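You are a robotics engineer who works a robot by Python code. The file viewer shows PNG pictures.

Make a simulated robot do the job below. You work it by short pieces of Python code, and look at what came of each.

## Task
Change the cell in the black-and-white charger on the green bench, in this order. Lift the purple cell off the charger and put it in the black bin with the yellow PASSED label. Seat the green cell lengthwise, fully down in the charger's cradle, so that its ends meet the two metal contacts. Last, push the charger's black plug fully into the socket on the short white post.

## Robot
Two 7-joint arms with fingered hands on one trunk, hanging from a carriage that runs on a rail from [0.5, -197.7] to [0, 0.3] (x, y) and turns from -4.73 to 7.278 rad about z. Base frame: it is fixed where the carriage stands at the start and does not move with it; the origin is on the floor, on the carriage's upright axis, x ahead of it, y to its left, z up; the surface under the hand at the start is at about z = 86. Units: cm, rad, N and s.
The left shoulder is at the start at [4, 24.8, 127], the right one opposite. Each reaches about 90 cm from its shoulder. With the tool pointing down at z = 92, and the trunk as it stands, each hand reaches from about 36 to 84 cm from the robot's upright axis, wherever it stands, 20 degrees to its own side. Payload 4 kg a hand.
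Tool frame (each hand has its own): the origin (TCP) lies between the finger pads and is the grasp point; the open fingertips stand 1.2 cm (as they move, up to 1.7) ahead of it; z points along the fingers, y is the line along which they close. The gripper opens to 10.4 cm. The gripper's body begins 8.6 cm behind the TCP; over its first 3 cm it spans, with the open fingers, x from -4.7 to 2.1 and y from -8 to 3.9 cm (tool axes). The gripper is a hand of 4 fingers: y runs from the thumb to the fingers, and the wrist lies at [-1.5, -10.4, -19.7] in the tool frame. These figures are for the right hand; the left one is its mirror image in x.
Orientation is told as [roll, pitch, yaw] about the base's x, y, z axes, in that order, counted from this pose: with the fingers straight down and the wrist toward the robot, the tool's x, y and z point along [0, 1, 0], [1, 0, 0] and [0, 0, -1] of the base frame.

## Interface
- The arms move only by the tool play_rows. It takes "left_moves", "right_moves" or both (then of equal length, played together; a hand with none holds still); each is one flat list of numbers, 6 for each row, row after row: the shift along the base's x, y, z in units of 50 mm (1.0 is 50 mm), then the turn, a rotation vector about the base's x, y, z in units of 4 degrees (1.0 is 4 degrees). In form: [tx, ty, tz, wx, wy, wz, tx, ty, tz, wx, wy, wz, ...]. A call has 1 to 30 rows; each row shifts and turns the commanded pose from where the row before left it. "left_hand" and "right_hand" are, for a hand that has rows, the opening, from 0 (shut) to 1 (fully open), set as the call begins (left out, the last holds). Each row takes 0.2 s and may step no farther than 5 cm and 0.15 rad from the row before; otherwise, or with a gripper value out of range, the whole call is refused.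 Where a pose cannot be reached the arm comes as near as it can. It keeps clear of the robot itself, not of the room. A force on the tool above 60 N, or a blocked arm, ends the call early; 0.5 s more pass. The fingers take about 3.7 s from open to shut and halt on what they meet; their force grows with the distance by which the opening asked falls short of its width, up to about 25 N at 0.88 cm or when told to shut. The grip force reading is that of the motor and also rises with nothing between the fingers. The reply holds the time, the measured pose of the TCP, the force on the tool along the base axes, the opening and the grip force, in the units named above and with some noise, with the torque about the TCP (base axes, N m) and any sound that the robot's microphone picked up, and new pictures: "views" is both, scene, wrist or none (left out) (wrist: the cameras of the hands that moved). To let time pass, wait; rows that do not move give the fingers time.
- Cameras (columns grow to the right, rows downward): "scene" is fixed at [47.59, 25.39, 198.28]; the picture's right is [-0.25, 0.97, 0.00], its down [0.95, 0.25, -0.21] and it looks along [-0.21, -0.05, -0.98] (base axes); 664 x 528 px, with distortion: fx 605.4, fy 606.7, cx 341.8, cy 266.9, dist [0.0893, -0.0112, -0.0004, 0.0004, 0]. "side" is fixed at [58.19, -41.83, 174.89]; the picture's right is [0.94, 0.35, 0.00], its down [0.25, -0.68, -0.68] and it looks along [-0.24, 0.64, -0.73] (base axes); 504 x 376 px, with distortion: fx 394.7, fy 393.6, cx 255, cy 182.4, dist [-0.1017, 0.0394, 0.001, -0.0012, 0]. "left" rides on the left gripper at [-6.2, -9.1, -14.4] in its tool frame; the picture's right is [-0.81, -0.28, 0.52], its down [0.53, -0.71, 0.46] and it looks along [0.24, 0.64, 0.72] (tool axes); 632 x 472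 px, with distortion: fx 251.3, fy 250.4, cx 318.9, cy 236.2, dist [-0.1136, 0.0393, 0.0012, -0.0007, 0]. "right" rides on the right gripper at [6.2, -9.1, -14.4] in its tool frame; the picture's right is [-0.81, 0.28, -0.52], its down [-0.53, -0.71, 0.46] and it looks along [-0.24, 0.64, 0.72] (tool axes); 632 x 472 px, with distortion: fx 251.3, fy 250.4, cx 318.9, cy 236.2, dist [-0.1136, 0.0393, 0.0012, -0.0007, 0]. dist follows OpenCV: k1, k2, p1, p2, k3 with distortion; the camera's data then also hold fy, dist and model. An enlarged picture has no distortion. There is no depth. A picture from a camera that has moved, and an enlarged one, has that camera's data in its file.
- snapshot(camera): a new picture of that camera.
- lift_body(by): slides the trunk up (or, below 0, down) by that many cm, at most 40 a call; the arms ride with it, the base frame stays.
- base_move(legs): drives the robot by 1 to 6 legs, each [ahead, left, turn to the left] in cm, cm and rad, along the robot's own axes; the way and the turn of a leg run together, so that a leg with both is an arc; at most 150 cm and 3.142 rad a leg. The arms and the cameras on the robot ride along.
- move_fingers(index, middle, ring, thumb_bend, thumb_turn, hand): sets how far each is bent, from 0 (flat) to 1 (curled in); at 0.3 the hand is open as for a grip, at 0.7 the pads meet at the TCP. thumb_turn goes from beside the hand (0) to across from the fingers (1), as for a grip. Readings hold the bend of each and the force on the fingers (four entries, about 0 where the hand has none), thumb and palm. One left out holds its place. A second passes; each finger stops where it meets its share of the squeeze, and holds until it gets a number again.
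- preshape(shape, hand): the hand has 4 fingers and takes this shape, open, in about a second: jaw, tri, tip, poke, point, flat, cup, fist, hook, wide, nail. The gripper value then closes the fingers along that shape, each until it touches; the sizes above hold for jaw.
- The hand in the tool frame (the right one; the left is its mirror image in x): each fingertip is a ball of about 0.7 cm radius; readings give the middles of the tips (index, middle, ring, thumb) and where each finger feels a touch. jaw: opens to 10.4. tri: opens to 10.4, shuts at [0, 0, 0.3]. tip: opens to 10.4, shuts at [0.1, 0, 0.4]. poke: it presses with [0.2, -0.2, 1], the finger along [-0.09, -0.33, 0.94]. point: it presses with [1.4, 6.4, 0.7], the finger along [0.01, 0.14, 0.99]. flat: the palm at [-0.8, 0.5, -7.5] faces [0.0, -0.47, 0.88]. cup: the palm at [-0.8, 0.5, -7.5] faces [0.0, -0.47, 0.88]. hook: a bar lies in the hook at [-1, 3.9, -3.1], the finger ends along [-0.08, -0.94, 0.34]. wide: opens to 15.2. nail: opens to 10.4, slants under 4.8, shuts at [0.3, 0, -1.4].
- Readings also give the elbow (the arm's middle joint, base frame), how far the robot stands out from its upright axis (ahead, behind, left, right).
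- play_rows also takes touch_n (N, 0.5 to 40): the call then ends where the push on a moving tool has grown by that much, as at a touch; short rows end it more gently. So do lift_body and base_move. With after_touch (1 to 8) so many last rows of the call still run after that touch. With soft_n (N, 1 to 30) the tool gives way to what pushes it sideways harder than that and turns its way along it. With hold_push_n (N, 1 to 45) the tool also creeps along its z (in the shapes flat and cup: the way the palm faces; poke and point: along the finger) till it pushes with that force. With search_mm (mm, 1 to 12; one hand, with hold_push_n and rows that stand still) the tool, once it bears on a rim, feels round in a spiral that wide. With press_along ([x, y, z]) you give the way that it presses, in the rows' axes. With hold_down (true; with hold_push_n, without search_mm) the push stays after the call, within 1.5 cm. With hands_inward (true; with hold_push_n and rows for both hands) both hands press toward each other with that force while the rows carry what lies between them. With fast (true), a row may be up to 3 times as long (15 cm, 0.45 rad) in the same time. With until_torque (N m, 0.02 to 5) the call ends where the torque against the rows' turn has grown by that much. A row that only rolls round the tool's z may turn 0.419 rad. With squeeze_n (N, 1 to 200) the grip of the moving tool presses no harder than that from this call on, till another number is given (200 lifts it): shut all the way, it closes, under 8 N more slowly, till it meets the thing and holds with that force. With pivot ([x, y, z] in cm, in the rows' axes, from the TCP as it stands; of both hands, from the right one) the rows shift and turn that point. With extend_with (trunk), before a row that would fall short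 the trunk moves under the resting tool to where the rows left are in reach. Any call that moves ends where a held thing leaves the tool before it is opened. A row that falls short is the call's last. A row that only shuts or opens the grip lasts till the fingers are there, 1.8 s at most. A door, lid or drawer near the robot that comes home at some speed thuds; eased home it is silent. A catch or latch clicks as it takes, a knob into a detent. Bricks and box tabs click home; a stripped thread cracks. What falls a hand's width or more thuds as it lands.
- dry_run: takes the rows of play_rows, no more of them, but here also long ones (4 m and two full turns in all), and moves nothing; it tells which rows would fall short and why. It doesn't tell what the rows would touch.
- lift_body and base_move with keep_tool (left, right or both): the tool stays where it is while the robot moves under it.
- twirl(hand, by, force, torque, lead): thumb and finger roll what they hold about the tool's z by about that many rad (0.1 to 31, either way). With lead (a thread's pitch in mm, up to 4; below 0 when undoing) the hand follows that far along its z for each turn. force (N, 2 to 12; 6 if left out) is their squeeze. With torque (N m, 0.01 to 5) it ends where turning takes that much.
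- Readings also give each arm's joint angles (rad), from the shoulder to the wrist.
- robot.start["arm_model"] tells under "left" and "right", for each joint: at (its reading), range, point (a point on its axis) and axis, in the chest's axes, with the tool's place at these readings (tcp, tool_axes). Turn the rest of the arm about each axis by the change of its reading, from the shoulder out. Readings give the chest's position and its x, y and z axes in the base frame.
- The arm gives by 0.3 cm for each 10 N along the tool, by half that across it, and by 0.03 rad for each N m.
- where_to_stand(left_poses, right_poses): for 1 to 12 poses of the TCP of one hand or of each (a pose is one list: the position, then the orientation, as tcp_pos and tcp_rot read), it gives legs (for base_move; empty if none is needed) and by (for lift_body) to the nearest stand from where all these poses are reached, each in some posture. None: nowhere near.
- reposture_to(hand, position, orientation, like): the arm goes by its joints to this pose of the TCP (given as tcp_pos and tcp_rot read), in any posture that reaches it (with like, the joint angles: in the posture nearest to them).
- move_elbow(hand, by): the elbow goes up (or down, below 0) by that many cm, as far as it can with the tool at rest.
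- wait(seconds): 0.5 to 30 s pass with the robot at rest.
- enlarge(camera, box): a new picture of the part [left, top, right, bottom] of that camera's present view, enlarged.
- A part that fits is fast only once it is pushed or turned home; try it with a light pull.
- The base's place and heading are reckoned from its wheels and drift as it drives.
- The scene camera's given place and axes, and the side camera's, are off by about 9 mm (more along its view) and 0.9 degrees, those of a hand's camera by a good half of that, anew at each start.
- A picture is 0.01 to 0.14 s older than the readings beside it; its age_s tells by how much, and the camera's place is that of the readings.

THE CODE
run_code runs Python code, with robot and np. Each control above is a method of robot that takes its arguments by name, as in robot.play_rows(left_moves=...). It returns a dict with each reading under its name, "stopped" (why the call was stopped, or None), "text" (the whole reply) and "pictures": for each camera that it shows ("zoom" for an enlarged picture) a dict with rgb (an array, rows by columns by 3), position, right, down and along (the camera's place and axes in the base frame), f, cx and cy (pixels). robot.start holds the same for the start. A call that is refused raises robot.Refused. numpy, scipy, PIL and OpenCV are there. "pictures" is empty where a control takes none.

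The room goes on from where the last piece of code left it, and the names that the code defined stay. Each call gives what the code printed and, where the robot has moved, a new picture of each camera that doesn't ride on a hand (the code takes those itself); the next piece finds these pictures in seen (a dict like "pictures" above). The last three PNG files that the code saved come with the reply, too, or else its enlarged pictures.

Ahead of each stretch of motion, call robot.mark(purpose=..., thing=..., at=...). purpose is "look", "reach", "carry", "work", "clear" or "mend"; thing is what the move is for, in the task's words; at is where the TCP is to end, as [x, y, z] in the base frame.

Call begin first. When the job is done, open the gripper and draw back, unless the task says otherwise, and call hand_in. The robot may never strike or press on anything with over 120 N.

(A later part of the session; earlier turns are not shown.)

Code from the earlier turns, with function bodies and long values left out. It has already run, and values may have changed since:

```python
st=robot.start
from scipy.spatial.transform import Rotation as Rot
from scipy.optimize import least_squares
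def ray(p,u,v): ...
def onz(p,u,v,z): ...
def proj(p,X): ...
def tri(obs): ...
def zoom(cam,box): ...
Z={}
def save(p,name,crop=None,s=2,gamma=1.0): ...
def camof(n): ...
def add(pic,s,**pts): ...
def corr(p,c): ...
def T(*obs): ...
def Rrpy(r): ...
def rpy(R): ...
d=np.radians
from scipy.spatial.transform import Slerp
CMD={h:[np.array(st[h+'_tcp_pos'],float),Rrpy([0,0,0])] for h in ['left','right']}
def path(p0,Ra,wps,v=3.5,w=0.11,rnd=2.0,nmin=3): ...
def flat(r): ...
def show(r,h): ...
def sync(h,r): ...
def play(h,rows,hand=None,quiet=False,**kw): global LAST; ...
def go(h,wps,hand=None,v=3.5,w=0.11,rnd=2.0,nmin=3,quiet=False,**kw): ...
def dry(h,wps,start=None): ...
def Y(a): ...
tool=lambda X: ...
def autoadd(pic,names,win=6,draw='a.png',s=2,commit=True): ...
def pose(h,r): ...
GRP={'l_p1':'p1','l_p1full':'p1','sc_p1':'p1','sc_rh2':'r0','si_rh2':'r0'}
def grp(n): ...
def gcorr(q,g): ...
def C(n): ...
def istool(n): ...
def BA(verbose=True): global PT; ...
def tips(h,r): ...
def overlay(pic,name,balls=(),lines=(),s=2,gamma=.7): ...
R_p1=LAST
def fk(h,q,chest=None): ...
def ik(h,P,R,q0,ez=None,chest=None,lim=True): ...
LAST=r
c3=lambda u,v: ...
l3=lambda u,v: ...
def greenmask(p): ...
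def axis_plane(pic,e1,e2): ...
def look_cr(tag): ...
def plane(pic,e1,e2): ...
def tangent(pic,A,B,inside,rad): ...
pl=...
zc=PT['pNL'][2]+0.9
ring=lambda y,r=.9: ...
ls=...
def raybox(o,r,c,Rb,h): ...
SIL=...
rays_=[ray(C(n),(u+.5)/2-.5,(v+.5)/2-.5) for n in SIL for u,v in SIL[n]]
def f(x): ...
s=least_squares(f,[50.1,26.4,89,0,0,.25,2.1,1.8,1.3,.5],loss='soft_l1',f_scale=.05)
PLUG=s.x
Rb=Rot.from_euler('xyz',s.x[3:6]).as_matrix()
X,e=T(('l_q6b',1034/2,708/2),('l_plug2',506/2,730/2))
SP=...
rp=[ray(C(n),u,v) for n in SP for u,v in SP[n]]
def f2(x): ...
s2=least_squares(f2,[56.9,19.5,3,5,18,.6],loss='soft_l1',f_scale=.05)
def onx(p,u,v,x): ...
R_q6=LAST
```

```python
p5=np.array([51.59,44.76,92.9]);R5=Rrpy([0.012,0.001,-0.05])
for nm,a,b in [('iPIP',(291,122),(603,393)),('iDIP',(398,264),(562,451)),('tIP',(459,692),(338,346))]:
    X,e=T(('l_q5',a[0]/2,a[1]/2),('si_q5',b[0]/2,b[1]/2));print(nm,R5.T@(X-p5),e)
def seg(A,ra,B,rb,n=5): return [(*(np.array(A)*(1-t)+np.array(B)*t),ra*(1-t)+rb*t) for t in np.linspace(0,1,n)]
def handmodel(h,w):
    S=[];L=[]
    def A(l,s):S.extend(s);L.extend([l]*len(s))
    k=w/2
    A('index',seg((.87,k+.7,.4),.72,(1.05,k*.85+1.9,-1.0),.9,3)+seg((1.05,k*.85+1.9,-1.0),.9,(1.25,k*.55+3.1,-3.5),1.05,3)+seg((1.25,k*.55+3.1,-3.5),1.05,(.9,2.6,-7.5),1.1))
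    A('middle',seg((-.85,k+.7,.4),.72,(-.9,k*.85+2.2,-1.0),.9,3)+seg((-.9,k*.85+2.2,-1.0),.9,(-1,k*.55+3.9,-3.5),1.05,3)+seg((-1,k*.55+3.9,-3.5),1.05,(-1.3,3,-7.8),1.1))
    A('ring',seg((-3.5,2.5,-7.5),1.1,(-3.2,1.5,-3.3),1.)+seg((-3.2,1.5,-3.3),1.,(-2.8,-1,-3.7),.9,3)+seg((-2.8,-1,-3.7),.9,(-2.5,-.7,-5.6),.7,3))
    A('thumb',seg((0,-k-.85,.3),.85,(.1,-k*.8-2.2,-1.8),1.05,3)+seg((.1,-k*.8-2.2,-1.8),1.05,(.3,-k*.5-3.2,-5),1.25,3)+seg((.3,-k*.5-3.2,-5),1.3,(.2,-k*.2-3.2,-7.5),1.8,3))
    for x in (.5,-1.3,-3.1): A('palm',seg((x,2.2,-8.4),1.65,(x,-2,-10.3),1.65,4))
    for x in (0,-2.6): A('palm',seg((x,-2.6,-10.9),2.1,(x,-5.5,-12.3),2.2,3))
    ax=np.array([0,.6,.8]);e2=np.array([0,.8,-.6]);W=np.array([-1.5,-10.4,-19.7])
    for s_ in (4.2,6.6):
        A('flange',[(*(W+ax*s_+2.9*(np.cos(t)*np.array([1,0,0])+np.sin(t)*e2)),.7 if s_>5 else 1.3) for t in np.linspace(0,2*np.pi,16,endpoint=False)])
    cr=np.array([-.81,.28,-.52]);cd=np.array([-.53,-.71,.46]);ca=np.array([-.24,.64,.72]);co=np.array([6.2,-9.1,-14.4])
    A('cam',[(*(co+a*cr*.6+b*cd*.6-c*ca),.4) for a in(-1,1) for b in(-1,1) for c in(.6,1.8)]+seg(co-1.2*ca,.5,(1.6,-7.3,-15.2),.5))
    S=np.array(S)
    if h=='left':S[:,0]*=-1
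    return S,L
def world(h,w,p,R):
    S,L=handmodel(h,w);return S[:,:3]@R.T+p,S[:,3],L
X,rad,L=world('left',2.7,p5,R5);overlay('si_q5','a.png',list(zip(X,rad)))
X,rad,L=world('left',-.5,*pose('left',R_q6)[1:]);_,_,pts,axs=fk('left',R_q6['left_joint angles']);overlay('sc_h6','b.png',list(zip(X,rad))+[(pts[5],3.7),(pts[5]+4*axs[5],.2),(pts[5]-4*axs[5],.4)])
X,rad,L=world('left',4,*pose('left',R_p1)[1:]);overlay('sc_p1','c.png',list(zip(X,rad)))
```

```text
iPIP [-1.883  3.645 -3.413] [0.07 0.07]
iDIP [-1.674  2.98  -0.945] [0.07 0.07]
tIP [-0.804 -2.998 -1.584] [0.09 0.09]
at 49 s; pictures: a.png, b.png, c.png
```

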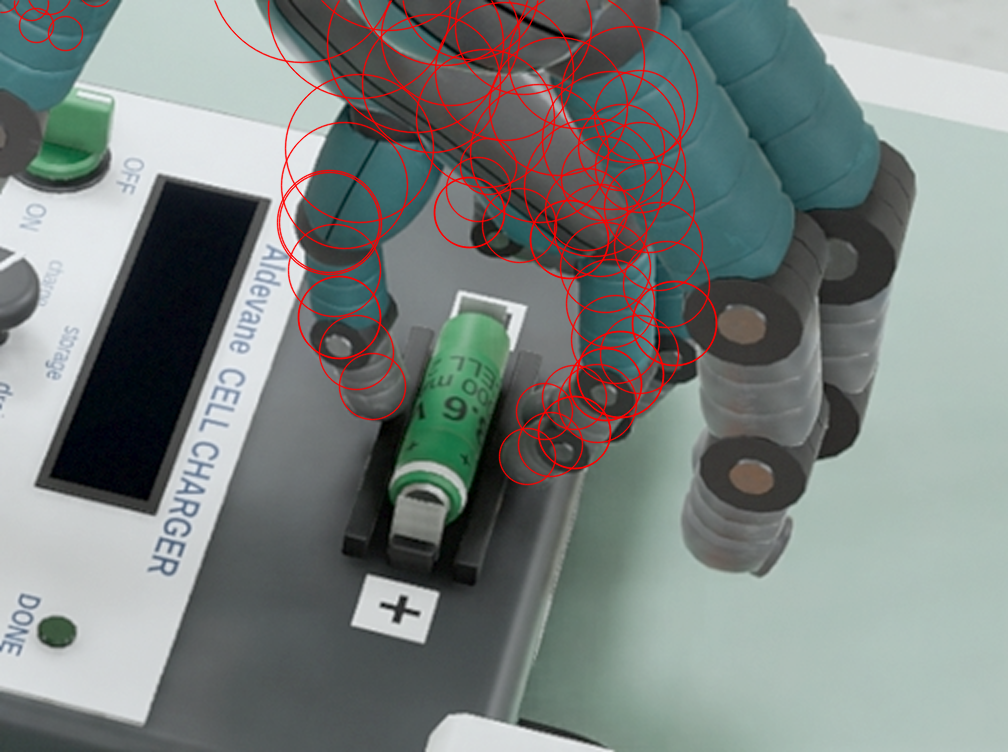

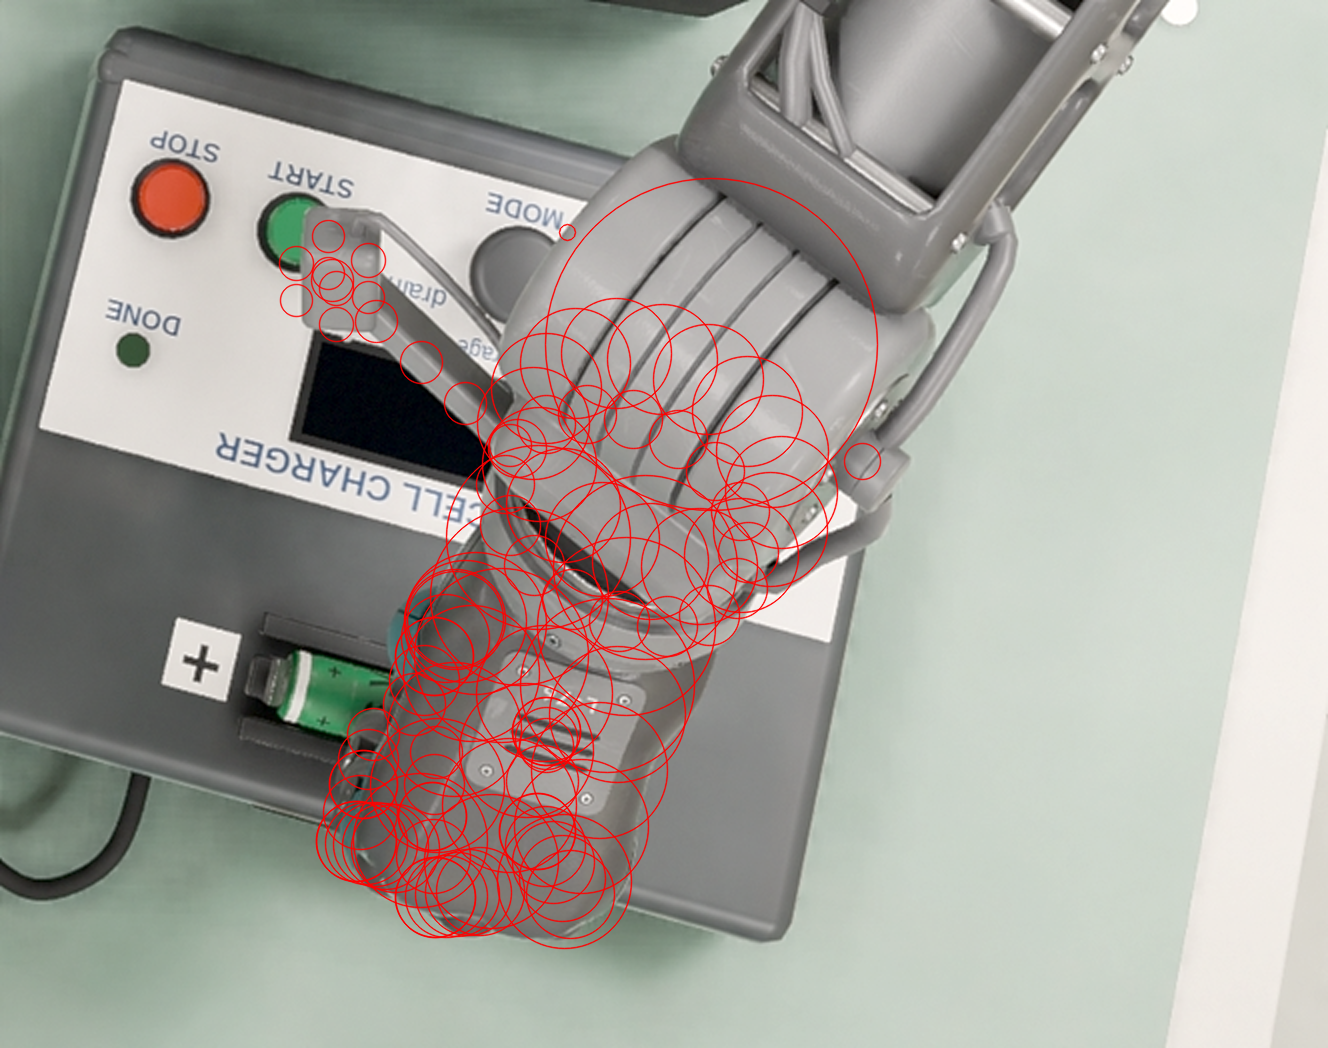

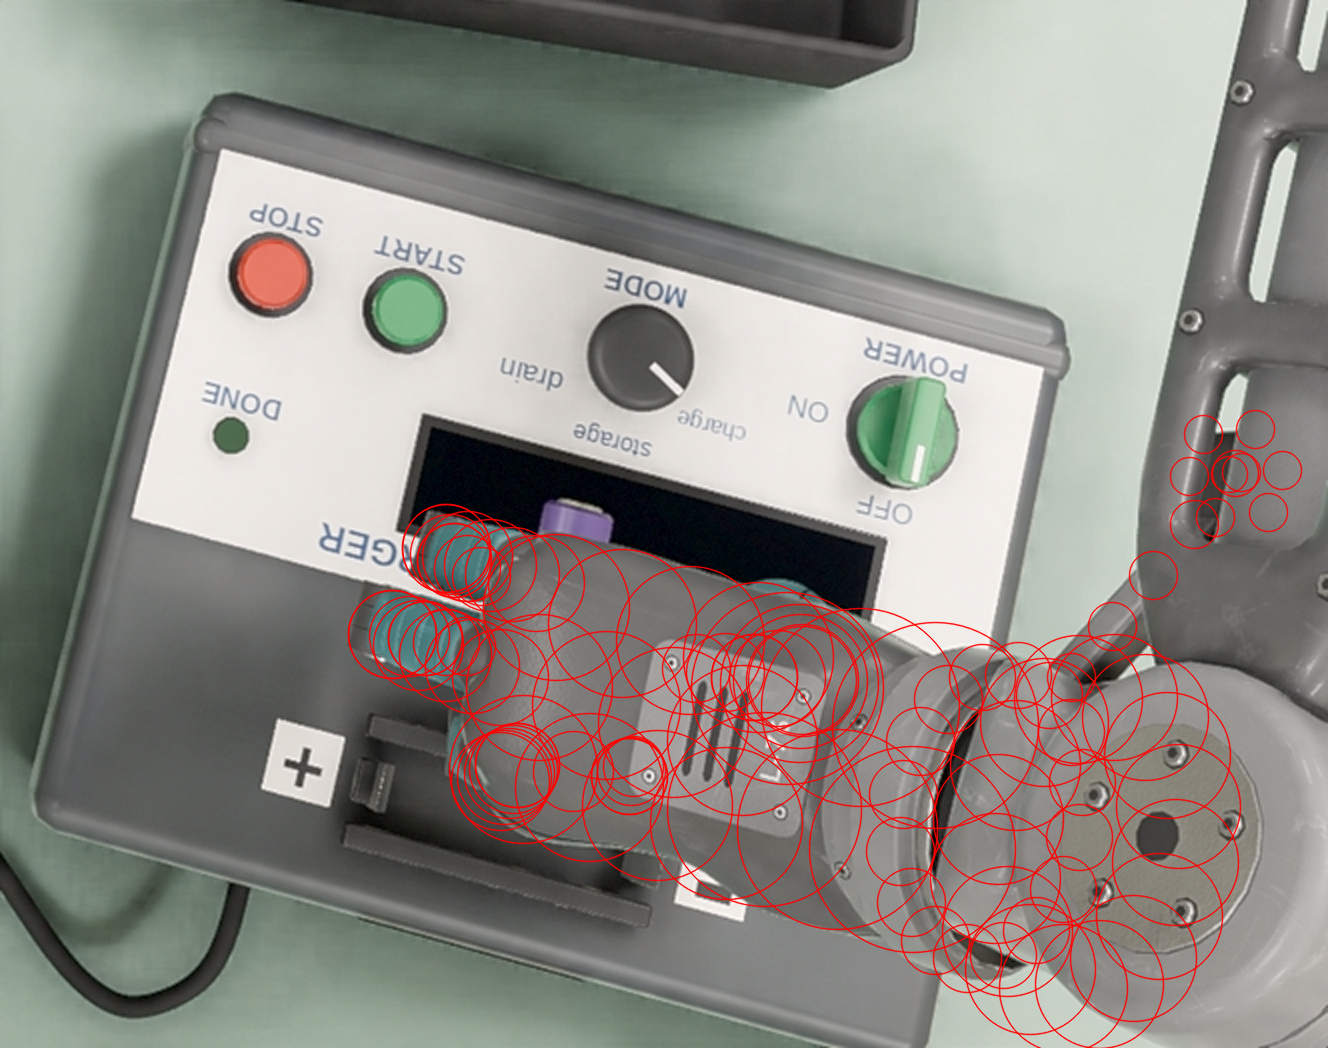

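```python
def sdbox(X,c,h,yaw=0):
    q=np.abs((X-np.array(c))@Rot.from_euler('z',yaw).as_matrix())-np.array(h)
    return np.linalg.norm(np.maximum(q,0),axis=1)+np.minimum(q.max(1),0)
pk=(onz(C('sc_rh'),551,190,86.9),onz(C('sc_rh'),607,212,86.9));print(pk)
def sdcap(X,A,B,r):
    t=np.clip((X-A)@(B-A)/((B-A)@(B-A)),0,1);return np.linalg.norm(X-A-t[:,None]*(B-A),axis=1)-r
OB={'post':lambda X:sdbox(X,[56.93,19.48,95],[3,5,9.1]),'plate':lambda X:sdbox(X,[53.5,19.48,98.35],[.5,4.15,4.15]),
'bench':lambda X:X[:,2]-86.05,'charger':lambda X:sdbox(X,[45.3,44.45,88.5],[10.3,12.2,2.6]),'ctrl':lambda X:np.minimum(sdbox(X,[39.3,48.5,91],[1.7,5.5,2.7]),sdbox(X,[39.3,37,91],[1.4,3.4,1.1])),
'bin':lambda X:sdbox(X,[25.1,40.2,89.6],[6.05,9.45,3.7],d(6)),'pink':lambda X:sdcap(X,*pk,.95),'welder':lambda X:np.minimum(sdbox(X,[53,-14,90],[15,10,4.5]),sdbox(X,[53,-14,110],[12,4,25]))}
def clear(h,w,p,R,skip=()):
    X,rad,L=world(h,w,p,R)
    X=np.vstack([X,p+R@np.array([1.5 if h=='left' else -1.5,-10.4,-19.7])]);rad=np.append(rad,5.3);L=L+['wrist']
    out=[]
    for k,f_ in OB.items():
        if k in skip:continue
        dd=f_(X)-rad;i=dd.argmin();out.append((round(float(dd[i]),2),k,L[i]))
    return sorted(out)
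Pc=PLUG[:3].copy();Rpl=Rot.from_euler('xyz',PLUG[3:6]).as_matrix()
Sock=np.array([53.0,19.48,98.33])
Rdown=Rot.from_euler('y',-90,degrees=True).as_matrix();Rup=Rot.from_euler('x',180,degrees=True).as_matrix()@Rdown
def Rg(side,al,be=0,de=0): return Rot.from_euler('x',be,degrees=True).as_matrix()@Rot.from_euler('z',de,degrees=True).as_matrix()@Rot.from_euler('y',-al,degrees=True).as_matrix()@Y(90*side)
def evalg(h,side,al,be,de,Rf):
    G=Rg(side,al,be,de);t=np.array([0,0,.2])-G@np.array([0,0,.37])
    a=clear(h,5.2,Pc+Rpl@t,Rpl@G)
    b=min(clear(h,3.3,Sock-[1.25+k,0,0]+Rf@t,Rf@G,skip=('plate','post'))[0] for k in (0,1.5,3))
    return a[0],b
for nm,h,side in [('A','right',1),('B','right',-1),('C','left',-1),('D','left',1)]:
    for be,de in [(0,0),(-6,0),(-12,0),(6,0),(12,0),(0,-8),(-8,-8),(8,-8),(-8,8)]:
        res=[(min(a[0],b[0]),al,a,b) for al in range(-15,40,2) for a,b in [evalg(h,side,al,be,de,Rdown)]]
        print(nm,'be',be,'de',de,max(res))
    res=[(min(a[0],b[0]),al,a,b) for al in range(10,50,5) for a,b in [evalg(h,side,al,0,0,Rup)]];print(nm,'UP',max(res))
```

```text
(array([31.68 , 13.553, 86.9  ]), array([32.382, 19.538, 86.9  ]))
A be 0 de 0 (-0.37, 19, (0.01, 'plate', 'palm'), (-0.37, 'bench', 'cam'))
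A be -6 de 0 (-0.1, 17, (-0.1, 'charger', 'middle'), (0.08, 'bench', 'cam'))
A be -12 de 0 (-0.35, 17, (-0.35, 'charger', 'middle'), (-0.01, 'pink', 'cam'))
A be 6 de 0 (-0.37, 19, (-0.3, 'plate', 'palm'), (-0.37, 'bench', 'cam'))
A be 12 de 0 (-0.73, 19, (-0.73, 'plate', 'flange'), (-0.37, 'bench', 'cam'))
A be 0 de -8 (-0.54, 13, (-0.54, 'plate', 'palm'), (-0.26, 'bench', 'cam'))
A be -8 de -8 (-0.36, 13, (-0.36, 'charger', 'middle'), (-0.26, 'bench', 'cam'))
A be 8 de -8 (-0.73, 15, (-0.5, 'plate', 'palm'), (-0.73, 'bench', 'cam'))
A be -8 de 8 (0.11, 23, (0.11, 'charger', 'middle'), (0.29, 'bench', 'cam'))
A UP (0.59, 45, (0.59, 'charger', 'middle'), (10.94, 'bench', 'middle'))
B be 0 de 0 (-0.9, -3, (-0.9, 'plate', 'index'), (-0.57, 'bin', 'wrist'))
B be -6 de 0 (-0.82, -13, (-0.82, 'plate', 'index'), (2.78, 'bin', 'wrist'))
B be -12 de 0 (-0.54, -11, (-0.54, 'plate', 'index'), (2.09, 'bin', 'wrist'))
B be 6 de 0 (-0.78, 1, (-0.64, 'plate', 'index'), (-0.78, 'bin', 'wrist'))
B be 12 de 0 (0.03, 9, (0.03, 'plate', 'index'), (0.03, 'bin', 'wrist'))
B be 0 de -8 (-0.29, -1, (-0.29, 'plate', 'index'), (0.15, 'bin', 'wrist'))
B be -8 de -8 (-0.15, -1, (-0.15, 'plate', 'index'), (0.04, 'bin', 'wrist'))
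B be 8 de -8 (-0.02, 3, (-0.02, 'plate', 'index'), (0.09, 'bin', 'wrist'))
B be -8 de 8 (-0.8, -7, (-0.8, 'post', 'index'), (-0.77, 'bin', 'wrist'))
B UP (1.02, 45, (1.02, 'charger', 'thumb'), (10.92, 'bench', 'index'))
C be 0 de 0 (-0.89, 1, (-0.89, 'post', 'palm'), (0.99, 'bin', 'wrist'))
C be -6 de 0 (-0.49, 3, (-0.49, 'plate', 'middle'), (0.0, 'charger', 'cam'))
C be -12 de 0 (-0.7, -1, (-0.7, 'plate', 'middle'), (-0.33, 'charger', 'cam'))
C be 6 de 0 (-1.2, 7, (-1.2, 'post', 'palm'), (-0.12, 'bin', 'wrist'))
C be 12 de 0 (-0.73, 19, (-0.73, 'plate', 'ring'), (-0.37, 'bench', 'cam'))
C be 0 de -8 (-0.61, 9, (-0.61, 'plate', 'palm'), (-0.35, 'bin', 'wrist'))
C be -8 de -8 (-0.04, 3, (-0.04, 'post', 'palm'), (-0.0, 'ctrl', 'cam'))
C be 8 de -8 (-0.85, 15, (-0.78, 'plate', 'ring'), (-0.85, 'bin', 'wrist'))
C be -8 de 8 (-1.14, -9, (-1.14, 'plate', 'middle'), (0.31, 'bin', 'cam'))
C UP (1.06, 45, (1.06, 'charger', 'thumb'), (10.94, 'bench', 'middle'))
D be 0 de 0 (0.33, 15, (0.38, 'post', 'cam'), (0.33, 'pink', 'wrist'))
D be -6 de 0 (0.29, 11, (0.29, 'charger', 'index'), (0.35, 'pink', 'wrist'))
D be -12 de 0 (-0.23, 5, (-0.23, 'charger', 'middle'), (2.12, 'pink', 'wrist'))
D be 6 de 0 (-0.65, 17, (-0.65, 'post', 'cam'), (-0.32, 'bench', 'wrist'))
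D be 12 de 0 (-0.99, 19, (-0.99, 'post', 'cam'), (-0.97, 'bench', 'wrist'))
D be 0 de -8 (0.02, 9, (0.02, 'post', 'cam'), (0.32, 'pink', 'wrist'))
D be -8 de -8 (-0.12, 7, (-0.12, 'charger', 'middle'), (0.0, 'pink', 'wrist'))
D be 8 de -8 (-0.99, 13, (-0.99, 'post', 'cam'), (-0.39, 'bench', 'wrist'))
D be -8 de 8 (0.38, 15, (0.38, 'charger', 'index'), (0.56, 'pink', 'wrist'))
D UP (0.7, 30, (0.7, 'charger', 'middle'), (6.45, 'bin', 'cam'))
at 49 s; pictures: none, as the robot has not moved
```

```python
Z['sc_cam']=zoom('scene',[170,265,260,337]);Z['sc_camL']=zoom('scene',[405,355,495,427]);Z['r_now']=robot.snapshot(camera='right')['pictures']['right'];GRP['r_now']='rn'
# camera housing from its outlines in three scene pictures
hs=[('sc_rh',pose('right',st),[(369,220),(377,192),(386,172),(398,168),(423,181),(422,192),(402,231),(385,229)]),
    ('sc_lh',pose('left',st),[(430,108),(434,76),(455,73),(474,82),(475,100),(469,132),(450,133),(432,130)]),
    ('sc_h6',pose('left',R_q6),[(u/2,v/2) for u,v in [(303,215),(302,320),(312,329),(370,331),(379,300),(380,225),(365,209),(312,207)]])]
rr=[]
for n,(h,p,R),uvs in hs:
    M=np.array([-1,1,1]) if h=='left' else np.ones(3)
    for uv in uvs:
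        o,r_=ray(C(n),*uv);rr.append((M*(R.T@(o-p)),M*(R.T@r_)))
ca=np.array([-.24,.64,.72]);ca/=np.linalg.norm(ca);e1=np.cross([0,0,1],ca);e1/=np.linalg.norm(e1);Rc0=np.array([e1,np.cross(ca,e1),ca]).T;co=np.array([6.2,-9.1,-14.4])
def f3(x): return [raybox(o,r_,x[:3],Rc0@Rot.from_euler('z',x[3]).as_matrix(),x[4:7]-.2)-.2 for o,r_ in rr]+list(0.3*np.cross(x[:3]-co,ca))+[0.3*((co-x[:3])@ca-x[6]-.1)]
best=min([least_squares(f3,[*(co-1.1*ca),a0,1,1,1]) for a0 in (0,.4,.8,1.2)],key=lambda s:s.cost);print(best.x,np.abs(best.fun).max());CAMB=best.x
ch=[('sc_ch',(119,225)),('sc_ch',(83,370)),('sc_ch',(150,85)),('l_q6b',(560/2,690/2)),('l_q6b',(800/2,903/2)),('l_q6b',(200/2,670/2)),('sc_ch',(400,476)),('sc_ch',(535,340))]
for n,uv in ch: print(n,onz(C(n),*uv,90.6))
```

```text
[  6.4   -10.073 -15.906   1.336   0.68    0.899   1.406] 0.15122437743150083
sc_ch [45.733 32.617 90.6  ]
sc_ch [53.847 32.6   90.6  ]
sc_ch [37.702 32.426 90.6  ]
l_q6b [51.293 32.752 90.6  ]
l_q6b [47.549 32.76  90.6  ]
l_q6b [54.696 35.997 90.6  ]
sc_ch [54.78  50.722 90.6  ]
sc_ch [45.843 56.431 90.6  ]
at 49 s; pictures: 124_zoom.png, 125_zoom.png
```

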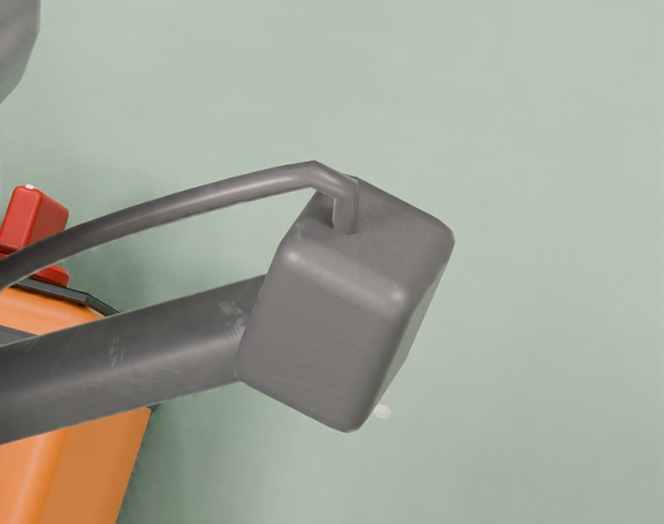

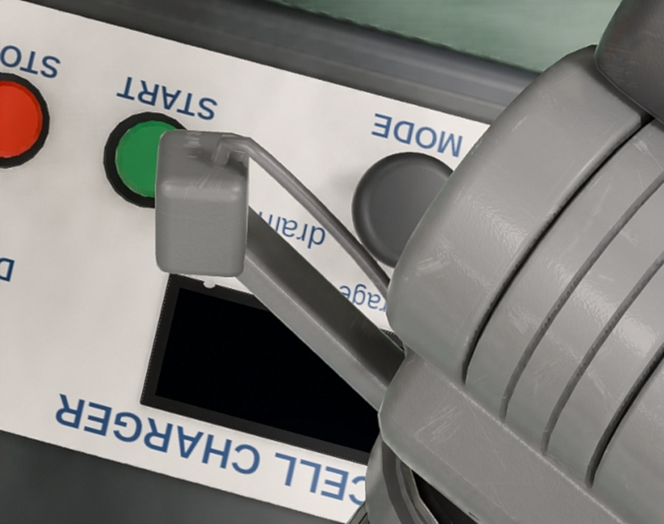

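```python
_hm=handmodel
def handmodel(h,w):
    S,L=_hm('right',w);keep=[i for i,l in enumerate(L) if l!='cam'];S=list(S[keep]);L=[L[i] for i in keep]
    c=seg(co-.6*ca,1.0,co-2*ca,1.0,3)+seg(co-1.3*ca,.55,(1.6,-7.5,-15.5),.55,6);S=np.array(S+[np.array(x) for x in c]);L=L+['cam']*len(c)
    if h=='left':S[:,0]*=-1
    return S,L
OB['charger']=lambda X:sdbox(X,[45.0,44.5,88.5],[10.0,12.05,2.55])
OB['post']=lambda X:sdbox(X,[56.95,19.48,95],[3,5,9.05])
def armpts(h,q,chest=None):
    _,_,pts,axs=fk(h,q,chest);W=pts[5];a=axs[5];e=np.cross(a,axs[6]);e/=np.linalg.norm(e);f_=np.cross(a,e)
    S=[(*(W+s_*a+3.2*(np.cos(t)*e+np.sin(t)*f_)),.6) for s_ in(-3.4,0,3.4) for t in np.linspace(0,2*np.pi,20,endpoint=False)];L=['drum']*len(S)
    dv=(pts[3]-W)/np.linalg.norm(pts[3]-W)
    s2=seg(W+6*dv,4.4,pts[3],6.0,12);S+=s2;L+=['forearm']*len(s2)
    S=np.array(S);return S[:,:3],S[:,3],L
def clear2(h,w,p,R,q=None,skip=(),chest=None):
    X,rad,L=world(h,w,p,R)
    if q is not None:
        X2,r2,L2=armpts(h,q,chest);X=np.vstack([X,X2]);rad=np.append(rad,r2);L=L+L2
    out=[]
    for k,f_ in OB.items():
        if k in skip:continue
        dd=f_(X)-rad;i=dd.argmin();out.append((round(float(dd[i]),2),k,L[i]))
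    return sorted(out)
def gposes(al,be,de,du=0,dw=.35,k=0):
    G=Rg(1,al,be,de);t=np.array([du,0,dw])-G@np.array([0,0,.37])
    return (Pc+Rpl@t,Rpl@G),(Sock-[1.25+k,0,0]+Rdown@t,Rdown@G)
qn=np.array(LAST['left_joint angles'])
for al,be,de in [(12,0,0),(10,0,0),(10,-3,0),(8,-3,0),(8,-5,0),(6,-5,0),(6,-7,0),(4,-7,0),(10,-5,4)]:
    (p1,R1),(p2,R2)=gposes(al,be,de,k=1)
    print(al,be,de,'pick',clear2('left',5.0,p1,R1)[:3])
    q=qn
    for ez in (104,110,118):
        q,e,el=ik('left',p2,R2,q,ez);print('    ins',q,round(e,2),el,clear2('left',3.3,p2,R2,q,skip=('plate','post'))[:3])
```

```text
12 0 0 pick [(0.33, 'post', 'cam'), (0.78, 'plate', 'thumb'), (0.93, 'charger', 'middle')]
    ins [-0.223 -0.096 -0.327  1.51   1.071  1.07   0.503] 0.0 [ -0.265  20.669 104.   ] [(1.66, 'bench', 'drum'), (2.14, 'pink', 'drum'), (8.79, 'charger', 'middle')]
    ins [-0.281 -0.401 -0.03   1.512  0.604  0.853  0.737] 0.04 [ -1.304  11.988 106.537] [(1.44, 'bench', 'drum'), (2.11, 'pink', 'drum'), (8.79, 'charger', 'middle')]
    ins [-0.285 -0.401 -0.031  1.518  0.606  0.849  0.734] 0.12 [ -1.414  11.983 106.559] [(1.52, 'bench', 'drum'), (2.13, 'pink', 'drum'), (8.79, 'charger', 'middle')]
10 0 0 pick [(0.18, 'post', 'cam'), (0.53, 'plate', 'palm'), (0.92, 'charger', 'middle')]
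    ins [-0.231 -0.084 -0.34   1.541  1.12   1.059  0.443] 0.0 [ -0.561  21.004 104.   ] [(2.41, 'bench', 'drum'), (2.62, 'pink', 'drum'), (8.86, 'charger', 'middle')]
    ins [-0.296 -0.401 -0.041  1.543  0.646  0.824  0.677] 0.04 [ -1.735  11.955 106.632] [(2.15, 'bench', 'drum'), (2.57, 'pink', 'drum'), (8.86, 'charger', 'middle')]
    ins [-0.299 -0.401 -0.043  1.548  0.648  0.82   0.674] 0.13 [ -1.849  11.95  106.657] [(2.24, 'bench', 'drum'), (2.6, 'pink', 'drum'), (8.86, 'charger', 'middle')]
10 -3 0 pick [(0.65, 'post', 'cam'), (0.67, 'plate', 'thumb'), (0.73, 'charger', 'middle')]
    ins [-0.249 -0.058 -0.338  1.567  1.118  1.007  0.462] 0.0 [ -1.148  21.864 104.   ] [(2.35, 'pink', 'drum'), (2.38, 'bench', 'drum'), (8.71, 'charger', 'middle')]
    ins [-0.314 -0.401 -0.022  1.569  0.587  0.759  0.737] 0.04 [ -2.293  12.009 106.723] [(1.85, 'pink', 'drum'), (2.12, 'bench', 'drum'), (8.71, 'charger', 'middle')]
    ins [-0.318 -0.401 -0.024  1.575  0.59   0.755  0.733] 0.13 [ -2.41   12.005 106.751] [(1.9, 'pink', 'drum'), (2.21, 'bench', 'drum'), (8.71, 'charger', 'middle')]
8 -3 0 pick [(0.27, 'plate', 'palm'), (0.48, 'post', 'cam'), (0.72, 'charger', 'middle')]
    ins [-0.255 -0.043 -0.352  1.596  1.175  1.     0.398] 0.0 [ -1.369  22.301 104.   ] [(2.87, 'pink', 'drum'), (3.15, 'bench', 'drum'), (8.78, 'charger', 'middle')]
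    ins [-0.328 -0.401 -0.033  1.598  0.634  0.73   0.671] 0.04 [ -2.688  11.978 106.825] [(2.44, 'pink', 'drum'), (2.84, 'bench', 'drum'), (8.78, 'charger', 'middle')]
    ins [-0.332 -0.401 -0.035  1.604  0.637  0.726  0.668] 0.14 [ -2.807  11.973 106.854] [(2.49, 'pink', 'drum'), (2.93, 'bench', 'drum'), (8.78, 'charger', 'middle')]
8 -5 0 pick [(0.38, 'plate', 'palm'), (0.6, 'charger', 'middle'), (0.77, 'post', 'cam')]
    ins [-0.264 -0.018 -0.356  1.612  1.182  0.971  0.407] 0.0 [ -1.659  23.078 104.   ] [(2.63, 'pink', 'drum'), (3.13, 'bench', 'drum'), (8.69, 'charger', 'middle')]
    ins [-0.339 -0.401 -0.019  1.615  0.59   0.687  0.716] 0.04 [ -3.013  12.017 106.884] [(1.98, 'pink', 'drum'), (2.82, 'bench', 'drum'), (8.69, 'charger', 'middle')]
    ins [-0.343 -0.401 -0.021  1.62   0.594  0.683  0.712] 0.14 [ -3.133  12.012 106.915] [(2.05, 'pink', 'drum'), (2.91, 'bench', 'drum'), (8.69, 'charger', 'middle')]
6 -5 0 pick [(-0.05, 'plate', 'palm'), (0.59, 'charger', 'middle'), (0.59, 'post', 'cam')]
    ins [-0.267 -0.    -0.372  1.641  1.245  0.971  0.34 ] 0.0 [ -1.794  23.624 104.   ] [(3.21, 'pink', 'drum'), (3.92, 'bench', 'drum'), (8.76, 'charger', 'middle')]
    ins [-0.351 -0.401 -0.03   1.643  0.643  0.659  0.645] 0.04 [ -3.373  11.987 106.986] [(2.65, 'pink', 'drum'), (3.54, 'bench', 'drum'), (8.76, 'charger', 'middle')]
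    ins [-0.356 -0.401 -0.032  1.649  0.646  0.655  0.641] 0.14 [ -3.494  11.982 107.019] [(2.72, 'pink', 'drum'), (3.63, 'bench', 'drum'), (8.76, 'charger', 'middle')]
6 -7 0 pick [(0.07, 'plate', 'palm'), (0.47, 'charger', 'index'), (0.85, 'post', 'cam')]
    ins [-0.27   0.037 -0.386  1.656  1.268  0.953  0.345] 0.0 [ -1.903  24.786 104.001] [(2.99, 'pink', 'drum'), (3.91, 'bench', 'drum'), (8.65, 'charger', 'palm')]
    ins [-0.361 -0.401 -0.015  1.658  0.595  0.615  0.693] 0.04 [ -3.66   12.028 107.042] [(2.36, 'pink', 'drum'), (3.51, 'bench', 'drum'), (8.65, 'charger', 'palm')]
    ins [-0.365 -0.401 -0.017  1.664  0.599  0.611  0.689] 0.14 [ -3.781  12.023 107.077] [(2.45, 'pink', 'drum'), (3.6, 'bench', 'drum'), (8.65, 'charger', 'palm')]
4 -7 0 pick [(-0.35, 'plate', 'palm'), (0.44, 'charger', 'index'), (0.56, 'post', 'flange')]
    ins [-0.267  0.066 -0.411  1.683  1.344  0.967  0.274] 0.0 [ -1.835  25.662 104.001] [(3.66, 'pink', 'drum'), (4.73, 'bench', 'drum'), (8.73, 'charger', 'palm')]
    ins [-0.372 -0.401 -0.026  1.685  0.655  0.587  0.614] 0.04 [ -3.986  11.999 107.143] [(3.06, 'pink', 'drum'), (4.23, 'bench', 'drum'), (8.73, 'charger', 'palm')]
    ins [-0.377 -0.401 -0.027  1.691  0.659  0.584  0.61 ] 0.15 [ -4.106  11.994 107.179] [(3.15, 'pink', 'drum'), (4.32, 'bench', 'drum'), (8.73, 'charger', 'palm')]
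10 -5 4 pick [(0.39, 'plate', 'palm'), (0.7, 'charger', 'index'), (0.88, 'post', 'cam')]
    ins [-0.26  -0.029 -0.355  1.607  1.195  0.974  0.47 ] 0.0 [ -1.547  22.737 104.   ] [(2.75, 'pink', 'drum'), (3.22, 'bench', 'drum'), (8.53, 'charger', 'middle')]
    ins [-0.335 -0.401 -0.027  1.609  0.625  0.692  0.761] 0.04 [ -2.896  11.996 106.865] [(2.24, 'pink', 'drum'), (2.9, 'bench', 'drum'), (8.53, 'charger', 'middle')]
    ins [-0.339 -0.401 -0.029  1.615  0.629  0.688  0.757] 0.14 [ -3.016  11.991 106.896] [(2.3, 'pink', 'drum'), (2.99, 'bench', 'drum'), (8.53, 'charger', 'middle')]
at 49 s; pictures: none, as the robot has not moved
```

```python
(pg,Rgr),(pi_,Ri)=gposes(12.5,-3.5,0,du=-0.05,dw=.22)
print(pg,np.degrees(rpy(Rgr)),pi_,np.degrees(rpy(Ri)))
print(clear2('left',5,pg,Rgr)[:3])
pre=pg+np.array([-1.0,-0.1,4.5])
wp1=[([51.3,44.3,98.5],None),([48,33,98.5],Slerp([0,1],Rot.from_matrix([CMD['left'][1],Rgr]))(.7).as_matrix()),(pre+[-.4,0,2],Rgr),(pre,Rgr)]
rows1,Pn,Rn=path(*CMD['left'],wp1,v=2.5,w=0.12,rnd=1.5)
print(len(rows1))
for p,R in zip(Pn,Rn): print(p,clear2('left',5,p,R.as_matrix())[:2])
print(robot.dry_run(left_moves=flat(rows1))['text'])
pre_i=pi_-[3.0,0,0]
wp2=[(pg+[-1,0,3],Rgr),(pre_i+[-1.5,2,0.5],Slerp([0,1],Rot.from_matrix([Rgr,Ri]))(.7).as_matrix()),(pre_i,Ri)]
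rows2,Pn,Rn=path(pg,Rgr,wp2,v=2.0,w=0.1,rnd=1.5)
print(len(rows2))
for p,R in zip(Pn,Rn): print(p,clear('left',3.3,p,R.as_matrix())[:2])
r=dry('left',wp1+[(pg,Rgr)]+wp2+[(pi_,Ri)])
```

```text
[50.115 26.401 89.594] [ -9.114   3.737 105.57 ] [51.169 19.502 98.2  ] [-102.5    0.    86.5]
[(0.7, 'charger', 'middle'), (0.78, 'post', 'cam'), (0.96, 'plate', 'thumb')]
21
[51.67 44.58 93.79] [(1.58, 'charger', 'thumb'), (5.68, 'ctrl', 'thumb')]
[51.607 44.532 94.584] [(2.38, 'charger', 'thumb'), (5.89, 'ctrl', 'thumb')]
[51.481 44.424 96.139] [(3.93, 'charger', 'thumb'), (6.47, 'ctrl', 'thumb')]
[51.267 44.07  97.936] [(5.72, 'charger', 'thumb'), (7.1, 'ctrl', 'thumb')]
[50.999 43.263 98.469] [(6.24, 'charger', 'thumb'), (7.16, 'ctrl', 'thumb')]
[50.709 42.277 98.5  ] [(6.25, 'charger', 'thumb'), (7.12, 'ctrl', 'thumb')]
[50.418 41.279 98.5  ] [(6.24, 'charger', 'thumb'), (7.34, 'ctrl', 'thumb')]
[50.126 40.281 98.5  ] [(6.24, 'charger', 'thumb'), (7.8, 'ctrl', 'thumb')]
[49.835 39.283 98.5  ] [(6.24, 'charger', 'thumb'), (7.89, 'ctrl', 'thumb')]
[49.543 38.285 98.5  ] [(6.24, 'charger', 'thumb'), (7.85, 'ctrl', 'thumb')]
[49.252 37.287 98.5  ] [(6.25, 'charger', 'thumb'), (7.83, 'ctrl', 'thumb')]
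[48.961 36.29  98.5  ] [(6.26, 'charger', 'thumb'), (7.84, 'ctrl', 'thumb')]
[48.669 35.292 98.5  ] [(6.27, 'charger', 'middle'), (7.96, 'ctrl', 'thumb')]
[48.38  34.292 98.498] [(6.23, 'charger', 'middle'), (8.24, 'ctrl', 'thumb')]
[48.143 33.247 98.436] [(6.14, 'charger', 'middle'), (7.31, 'plate', 'thumb')]
[48.122 32.014 98.131] [(5.8, 'charger', 'middle'), (6.14, 'plate', 'thumb')]
[48.251 30.649 97.655] [(4.89, 'plate', 'thumb'), (5.28, 'charger', 'middle')]
[48.398 29.269 97.16 ] [(3.82, 'plate', 'thumb'), (4.6, 'post', 'thumb')]
[48.548 27.9   96.649] [(3.01, 'plate', 'thumb'), (3.96, 'post', 'thumb')]
[48.752 26.759 95.831] [(2.43, 'plate', 'thumb'), (3.38, 'post', 'thumb')]
[48.979 26.391 94.758] [(2.09, 'plate', 'thumb'), (3.04, 'post', 'thumb')]
[49.115 26.301 94.094] [(1.92, 'plate', 'thumb'), (2.87, 'post', 'thumb')]
every row is in reach
left fingertips at the last pose, as now bent (base frame): [[49.7, 26.9, 93.7], [48.2, 26.1, 93.5], [45.7, 25.3, 99.9], [49.3, 25.8, 93.8]]
21
[50.115 26.401 89.594] [(0.78, 'post', 'cam'), (1.07, 'plate', 'thumb')]
[49.92  26.396 90.177] [(1.27, 'plate', 'thumb'), (1.37, 'post', 'cam')]
[49.55  26.366 91.281] [(1.68, 'plate', 'thumb'), (1.95, 'charger', 'index')]
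[49.118 26.195 92.534] [(2.22, 'plate', 'thumb'), (2.73, 'charger', 'middle')]
[48.852 25.856 93.246] [(2.64, 'plate', 'thumb'), (3.34, 'charger', 'middle')]
[48.645 25.458 93.769] [(2.86, 'plate', 'thumb'), (3.78, 'post', 'thumb')]
[48.443 25.055 94.272] [(3.06, 'plate', 'thumb'), (4.01, 'post', 'thumb')]
[48.241 24.651 94.775] [(3.29, 'plate', 'thumb'), (4.24, 'post', 'thumb')]
[48.04  24.247 95.279] [(3.52, 'plate', 'thumb'), (4.47, 'post', 'thumb')]
[47.838 23.844 95.782] [(3.75, 'plate', 'thumb'), (4.7, 'post', 'thumb')]
[47.637 23.44  96.285] [(3.99, 'plate', 'thumb'), (4.94, 'post', 'thumb')]
[47.435 23.036 96.788] [(4.23, 'plate', 'thumb'), (5.18, 'post', 'thumb')]
[47.234 22.632 97.291] [(4.47, 'plate', 'thumb'), (5.42, 'post', 'thumb')]
[47.034 22.229 97.793] [(4.71, 'plate', 'thumb'), (5.6, 'post', 'index')]
[46.862 21.826 98.259] [(4.87, 'plate', 'index'), (5.79, 'post', 'index')]
[46.838 21.429 98.546] [(4.88, 'plate', 'index'), (5.83, 'post', 'index')]
[47.027 21.041 98.571] [(4.72, 'plate', 'index'), (5.67, 'post', 'index')]
[47.304 20.656 98.488] [(4.48, 'plate', 'index'), (5.43, 'post', 'index')]
[47.593 20.271 98.392] [(4.18, 'plate', 'middle'), (4.65, 'pink', 'flange')]
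[47.881 19.887 98.296] [(2.78, 'pink', 'wrist'), (3.18, 'bench', 'wrist')]
[48.073 19.63  98.232] [(1.51, 'pink', 'wrist'), (1.8, 'bench', 'wrist')]
[48.169 19.502 98.2  ] [(0.88, 'pink', 'wrist'), (1.12, 'bench', 'wrist')]
left hand would fall short: row 8, 9 (row 8: joint 7 at its end (1 is at the shoulder); short by 2.0 cm and 0.401 rad; another posture of the arm reaches the last pose; with extend_with the robot looks for a place from which the rows are in reach)
left fingertips at the last pose, as now bent (base frame): [[51.2, 19.9, 98.9], [51.5, 19.6, 97.2], [45.3, 19.4, 94.2], [51.2, 19.0, 98.2]]
at 49 s; pictures: scene, side
```

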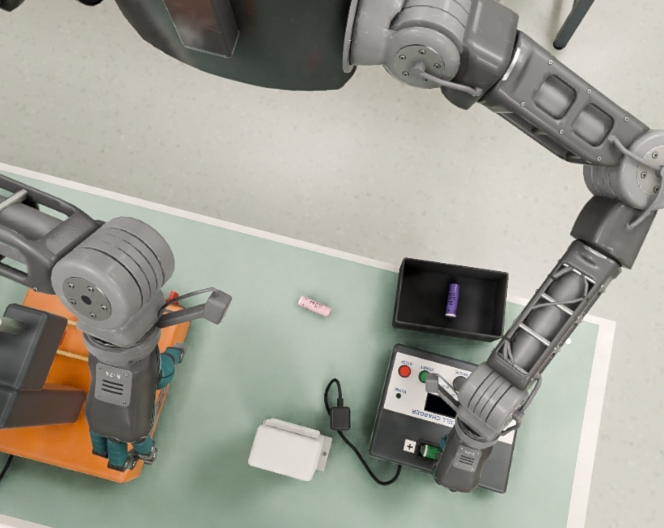

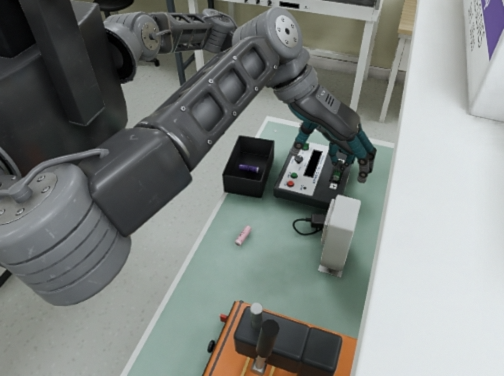

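```python
for ez in (104,108,112,118):
    q,e,el=ik('left',pg,Rgr,np.array([0.3,0.2,-0.5,1.6,2.3,1.5,-0.6]),ez);print('pick B',q,round(e,2),el)
    q,e,el=ik('left',pg,Rgr,np.array([0.3,0.2,-0.5,1.6,-0.8,-1.5,2.5]),ez);print('pick A',q,round(e,2),el)
def jpath(qa,qb,n=15):
    pa=fk('left',qa)[0];pb=fk('left',qb)[0]
    Xr,rr_,_=world('right',10,*CMD['right'])
    for t in np.linspace(0,1,n):
        q=qa+(qb-qa)*t;p,R,pts,_=fk('left',q)
        dev=sdcap(p[None],pa,pb,0)[0]
        X,rad,_=world('left',5,p,R);dr_=(np.linalg.norm(X[:,None]-Xr[None],axis=2)-rad[:,None]-rr_[None]).min()
        print(round(t,2),p,round(dev,1),round(dr_,1),clear2('left',5,p,R,q)[:2])
qa,e,el=ik('left',np.array([51.0,44.3,98.5]),CMD['left'][1],qn)
qb,e,el=ik('left',pre+[-1.2,0,3],Rgr,np.array([0.3,0.2,-0.5,1.6,2.3,1.5,-0.6]),108);print(qa,qb,el)
jpath(qa,qb)
```

```text
pick B [ 0.211 -0.04  -0.184  1.57   2.529  1.878 -1.216] 0.02 [ 13.744  22.894 105.003]
pick A [ 0.211 -0.04  -0.185  1.57  -0.613 -1.878  1.926] 0.02 [ 13.744  22.894 105.003]
pick B [ 0.207 -0.401  0.157  1.569  2.118  1.633 -1.449] 0.01 [ 13.164  12.515 107.264]
pick A [ 0.207 -0.401  0.156  1.568 -1.023 -1.633  1.693] 0.01 [ 13.163  12.514 107.264]
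pick B [ 0.211 -0.401  0.158  1.565  2.118  1.635 -1.449] 0.08 [ 13.268  12.519 107.295]
pick A [ 0.211 -0.401  0.158  1.565 -1.024 -1.635  1.693] 0.08 [ 13.267  12.518 107.296]
pick B [ 0.216 -0.401  0.161  1.559  2.116  1.638 -1.449] 0.19 [ 13.429  12.526 107.345]
pick A [ 0.216 -0.401  0.161  1.559 -1.026 -1.638  1.693] 0.19 [ 13.428  12.526 107.345]
[ 0.21   1.354 -0.558  1.848  0.896 -0.737  0.588] [ 0.178 -0.401  0.063  1.8    2.092  1.808 -1.584] [ 12.326  12.251 107.123]
0.0 [51.  44.3 98.5] 0.0 33.3 [(6.29, 'charger', 'thumb'), (7.18, 'ctrl', 'thumb')]
0.07 [ 54.743  36.48  100.338] 5.5 30.3 [(7.5, 'charger', 'thumb'), (9.67, 'post', 'index')]
0.14 [ 57.988  30.037 104.054] 11.4 27.4 [(3.55, 'post', 'index'), (6.17, 'plate', 'thumb')]
0.21 [ 60.68   25.518 109.052] 17.3 22.1 [(2.13, 'post', 'thumb'), (5.46, 'plate', 'thumb')]
0.29 [ 62.783  23.242 114.566] 23.1 17.9 [(6.91, 'post', 'thumb'), (9.85, 'plate', 'thumb')]
0.36 [ 64.271  23.246 119.745] 28.1 16.7 [(11.53, 'post', 'thumb'), (12.99, 'plate', 'flange')]
0.43 [ 65.124  25.249 123.761] 31.5 17.3 [(10.98, 'post', 'drum'), (11.68, 'bin', 'forearm')]
0.5 [ 65.326  28.67  125.931] 32.9 15.7 [(9.82, 'post', 'drum'), (9.98, 'bin', 'forearm')]
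0.57 [ 64.859  32.69  125.837] 32.0 14.8 [(8.7, 'bin', 'forearm'), (9.63, 'post', 'drum')]
0.64 [ 63.702  36.37  123.405] 28.8 14.8 [(7.86, 'bin', 'forearm'), (10.05, 'post', 'drum')]
0.71 [ 61.844  38.795 118.946] 23.7 15.0 [(7.69, 'bin', 'forearm'), (9.99, 'post', 'flange')]
0.79 [ 59.285  39.225 113.123] 17.4 15.5 [(8.87, 'bin', 'forearm'), (9.26, 'post', 'flange')]
0.86 [ 56.056  37.235 106.86 ] 10.8 16.3 [(7.21, 'post', 'thumb'), (8.88, 'plate', 'thumb')]
0.93 [ 52.228  32.797 101.193] 4.7 17.1 [(2.58, 'post', 'thumb'), (3.41, 'plate', 'thumb')]
1.0 [47.924 26.301 97.097] 0.0 17.7 [(3.11, 'plate', 'thumb'), (4.06, 'post', 'thumb')]
at 49 s; pictures: none, as the robot has not moved
```

```python
def via(yaw,pitch): return Rot.from_euler('y',pitch,degrees=True).as_matrix()@Rot.from_euler('z',yaw,degrees=True).as_matrix()@Ri
import io,contextlib
def dq(h,wps):
    with contextlib.redirect_stdout(io.StringIO()): r=dry(h,wps)
    return r['text'].split('\n')[0][:150]
for yaw in (-15,-25,-35,-45):
  for pitch in (30,15):
    w2=[(pg+[-1,0,3],Rgr),([46.5,22,98.5],via(yaw,pitch)),(pre_i,Ri),(pi_,Ri)]
    print(yaw,pitch,dq('left',wp1+[(pg,Rgr)]+w2))
```

```text
-15 30 left hand would fall short: row 8, 9 (row 8: joint 7 at its end (1 is at the shoulder); short by 2.1 cm and 0.419 rad; another posture of the arm reac
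-15 15 left hand would fall short: row 7, 8, 9 (row 7: joint 7 at its end (1 is at the shoulder); short by 0.6 cm and 0.122 rad; another posture of the arm r
-25 30 left hand would fall short: row 8, 9 (row 8: joint 7 at its end (1 is at the shoulder); short by 2.1 cm and 0.454 rad; another posture of the arm reac
-25 15 left hand would fall short: row 7, 8, 9 (row 7: the arm would meet the robot's body; short by 0.4 cm and 0.07 rad; another posture of the arm reaches 
-35 30 left hand would fall short: row 8, 9 (row 8: joint 7 at its end (1 is at the shoulder); short by 1.9 cm and 0.524 rad; another posture of the arm reac
-35 15 left hand would fall short: row 8 (row 8: the arm would meet the robot's body; short by 3.0 cm and 0.646 rad; another posture of the arm reaches the l
-45 30 left hand would fall short: row 8, 9 (row 8: the arm would meet the robot's body; short by 1.8 cm and 0.559 rad; another posture of the arm reaches th
-45 15 left hand would fall short: row 8 (row 8: the arm would meet the robot's body; short by 1.9 cm and 0.541 rad; another posture of the arm reaches the l
at 49 s; pictures: scene, side
```

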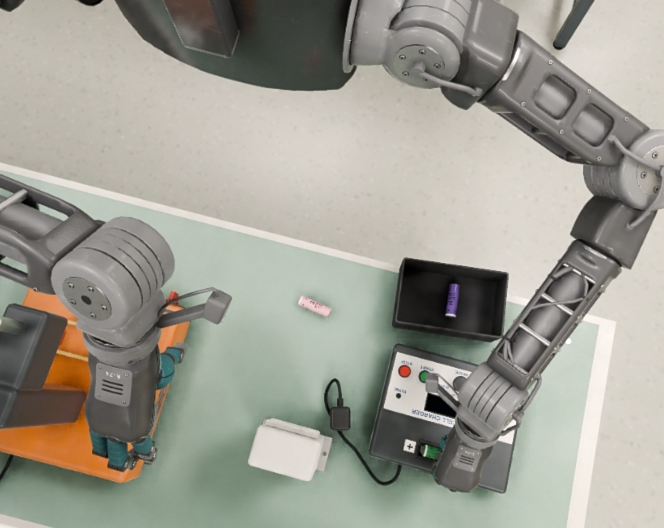

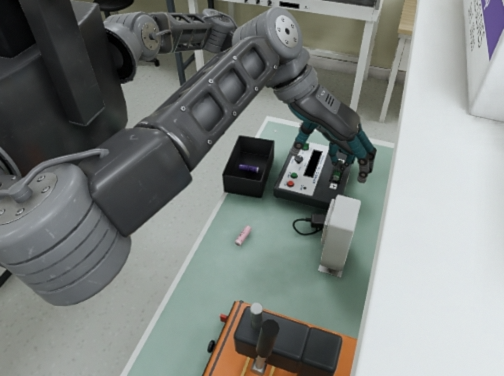

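```python
import time
t0=time.time()
for yaw in (-45,-55,-65,-75):
  for pitch in (35,22,10):
    w2=[(pg+[-1,0,3],Rgr),([46.5,21,100],via(yaw,pitch)),(pre_i,Ri),(pi_,Ri)]
    print(yaw,pitch,dq('left',wp1+[(pg,Rgr)]+w2)[:125])
print(time.time()-t0)
```

```text
-45 35 left hand would fall short: row 8, 9 (row 8: joint 7 at its end (1 is at the shoulder); short by 1.5 cm and 0.506 rad; anothe
-45 22 every row is in reach
-45 10 left hand would fall short: row 8 (row 8: the arm would meet the robot's body; short by 2.4 cm and 0.681 rad; another posture
-55 35 left hand would fall short: row 8, 9 (row 8: the arm would meet the robot's body; short by 1.4 cm and 0.559 rad; another post
-55 22 left hand would fall short: row 8 (row 8: the arm would meet the robot's body; short by 1.4 cm and 0.506 rad; another posture
-55 10 left hand would fall short: row 8 (row 8: the arm would meet the robot's body; short by 1.4 cm and 0.471 rad; another posture
-65 35 every row is in reach
-65 22 every row is in reach
-65 10 every row is in reach
-75 35 every row is in reach
-75 22 every row is in reach
-75 10 every row is in reach
19.866272449493408
at 49 s; pictures: scene, side
```

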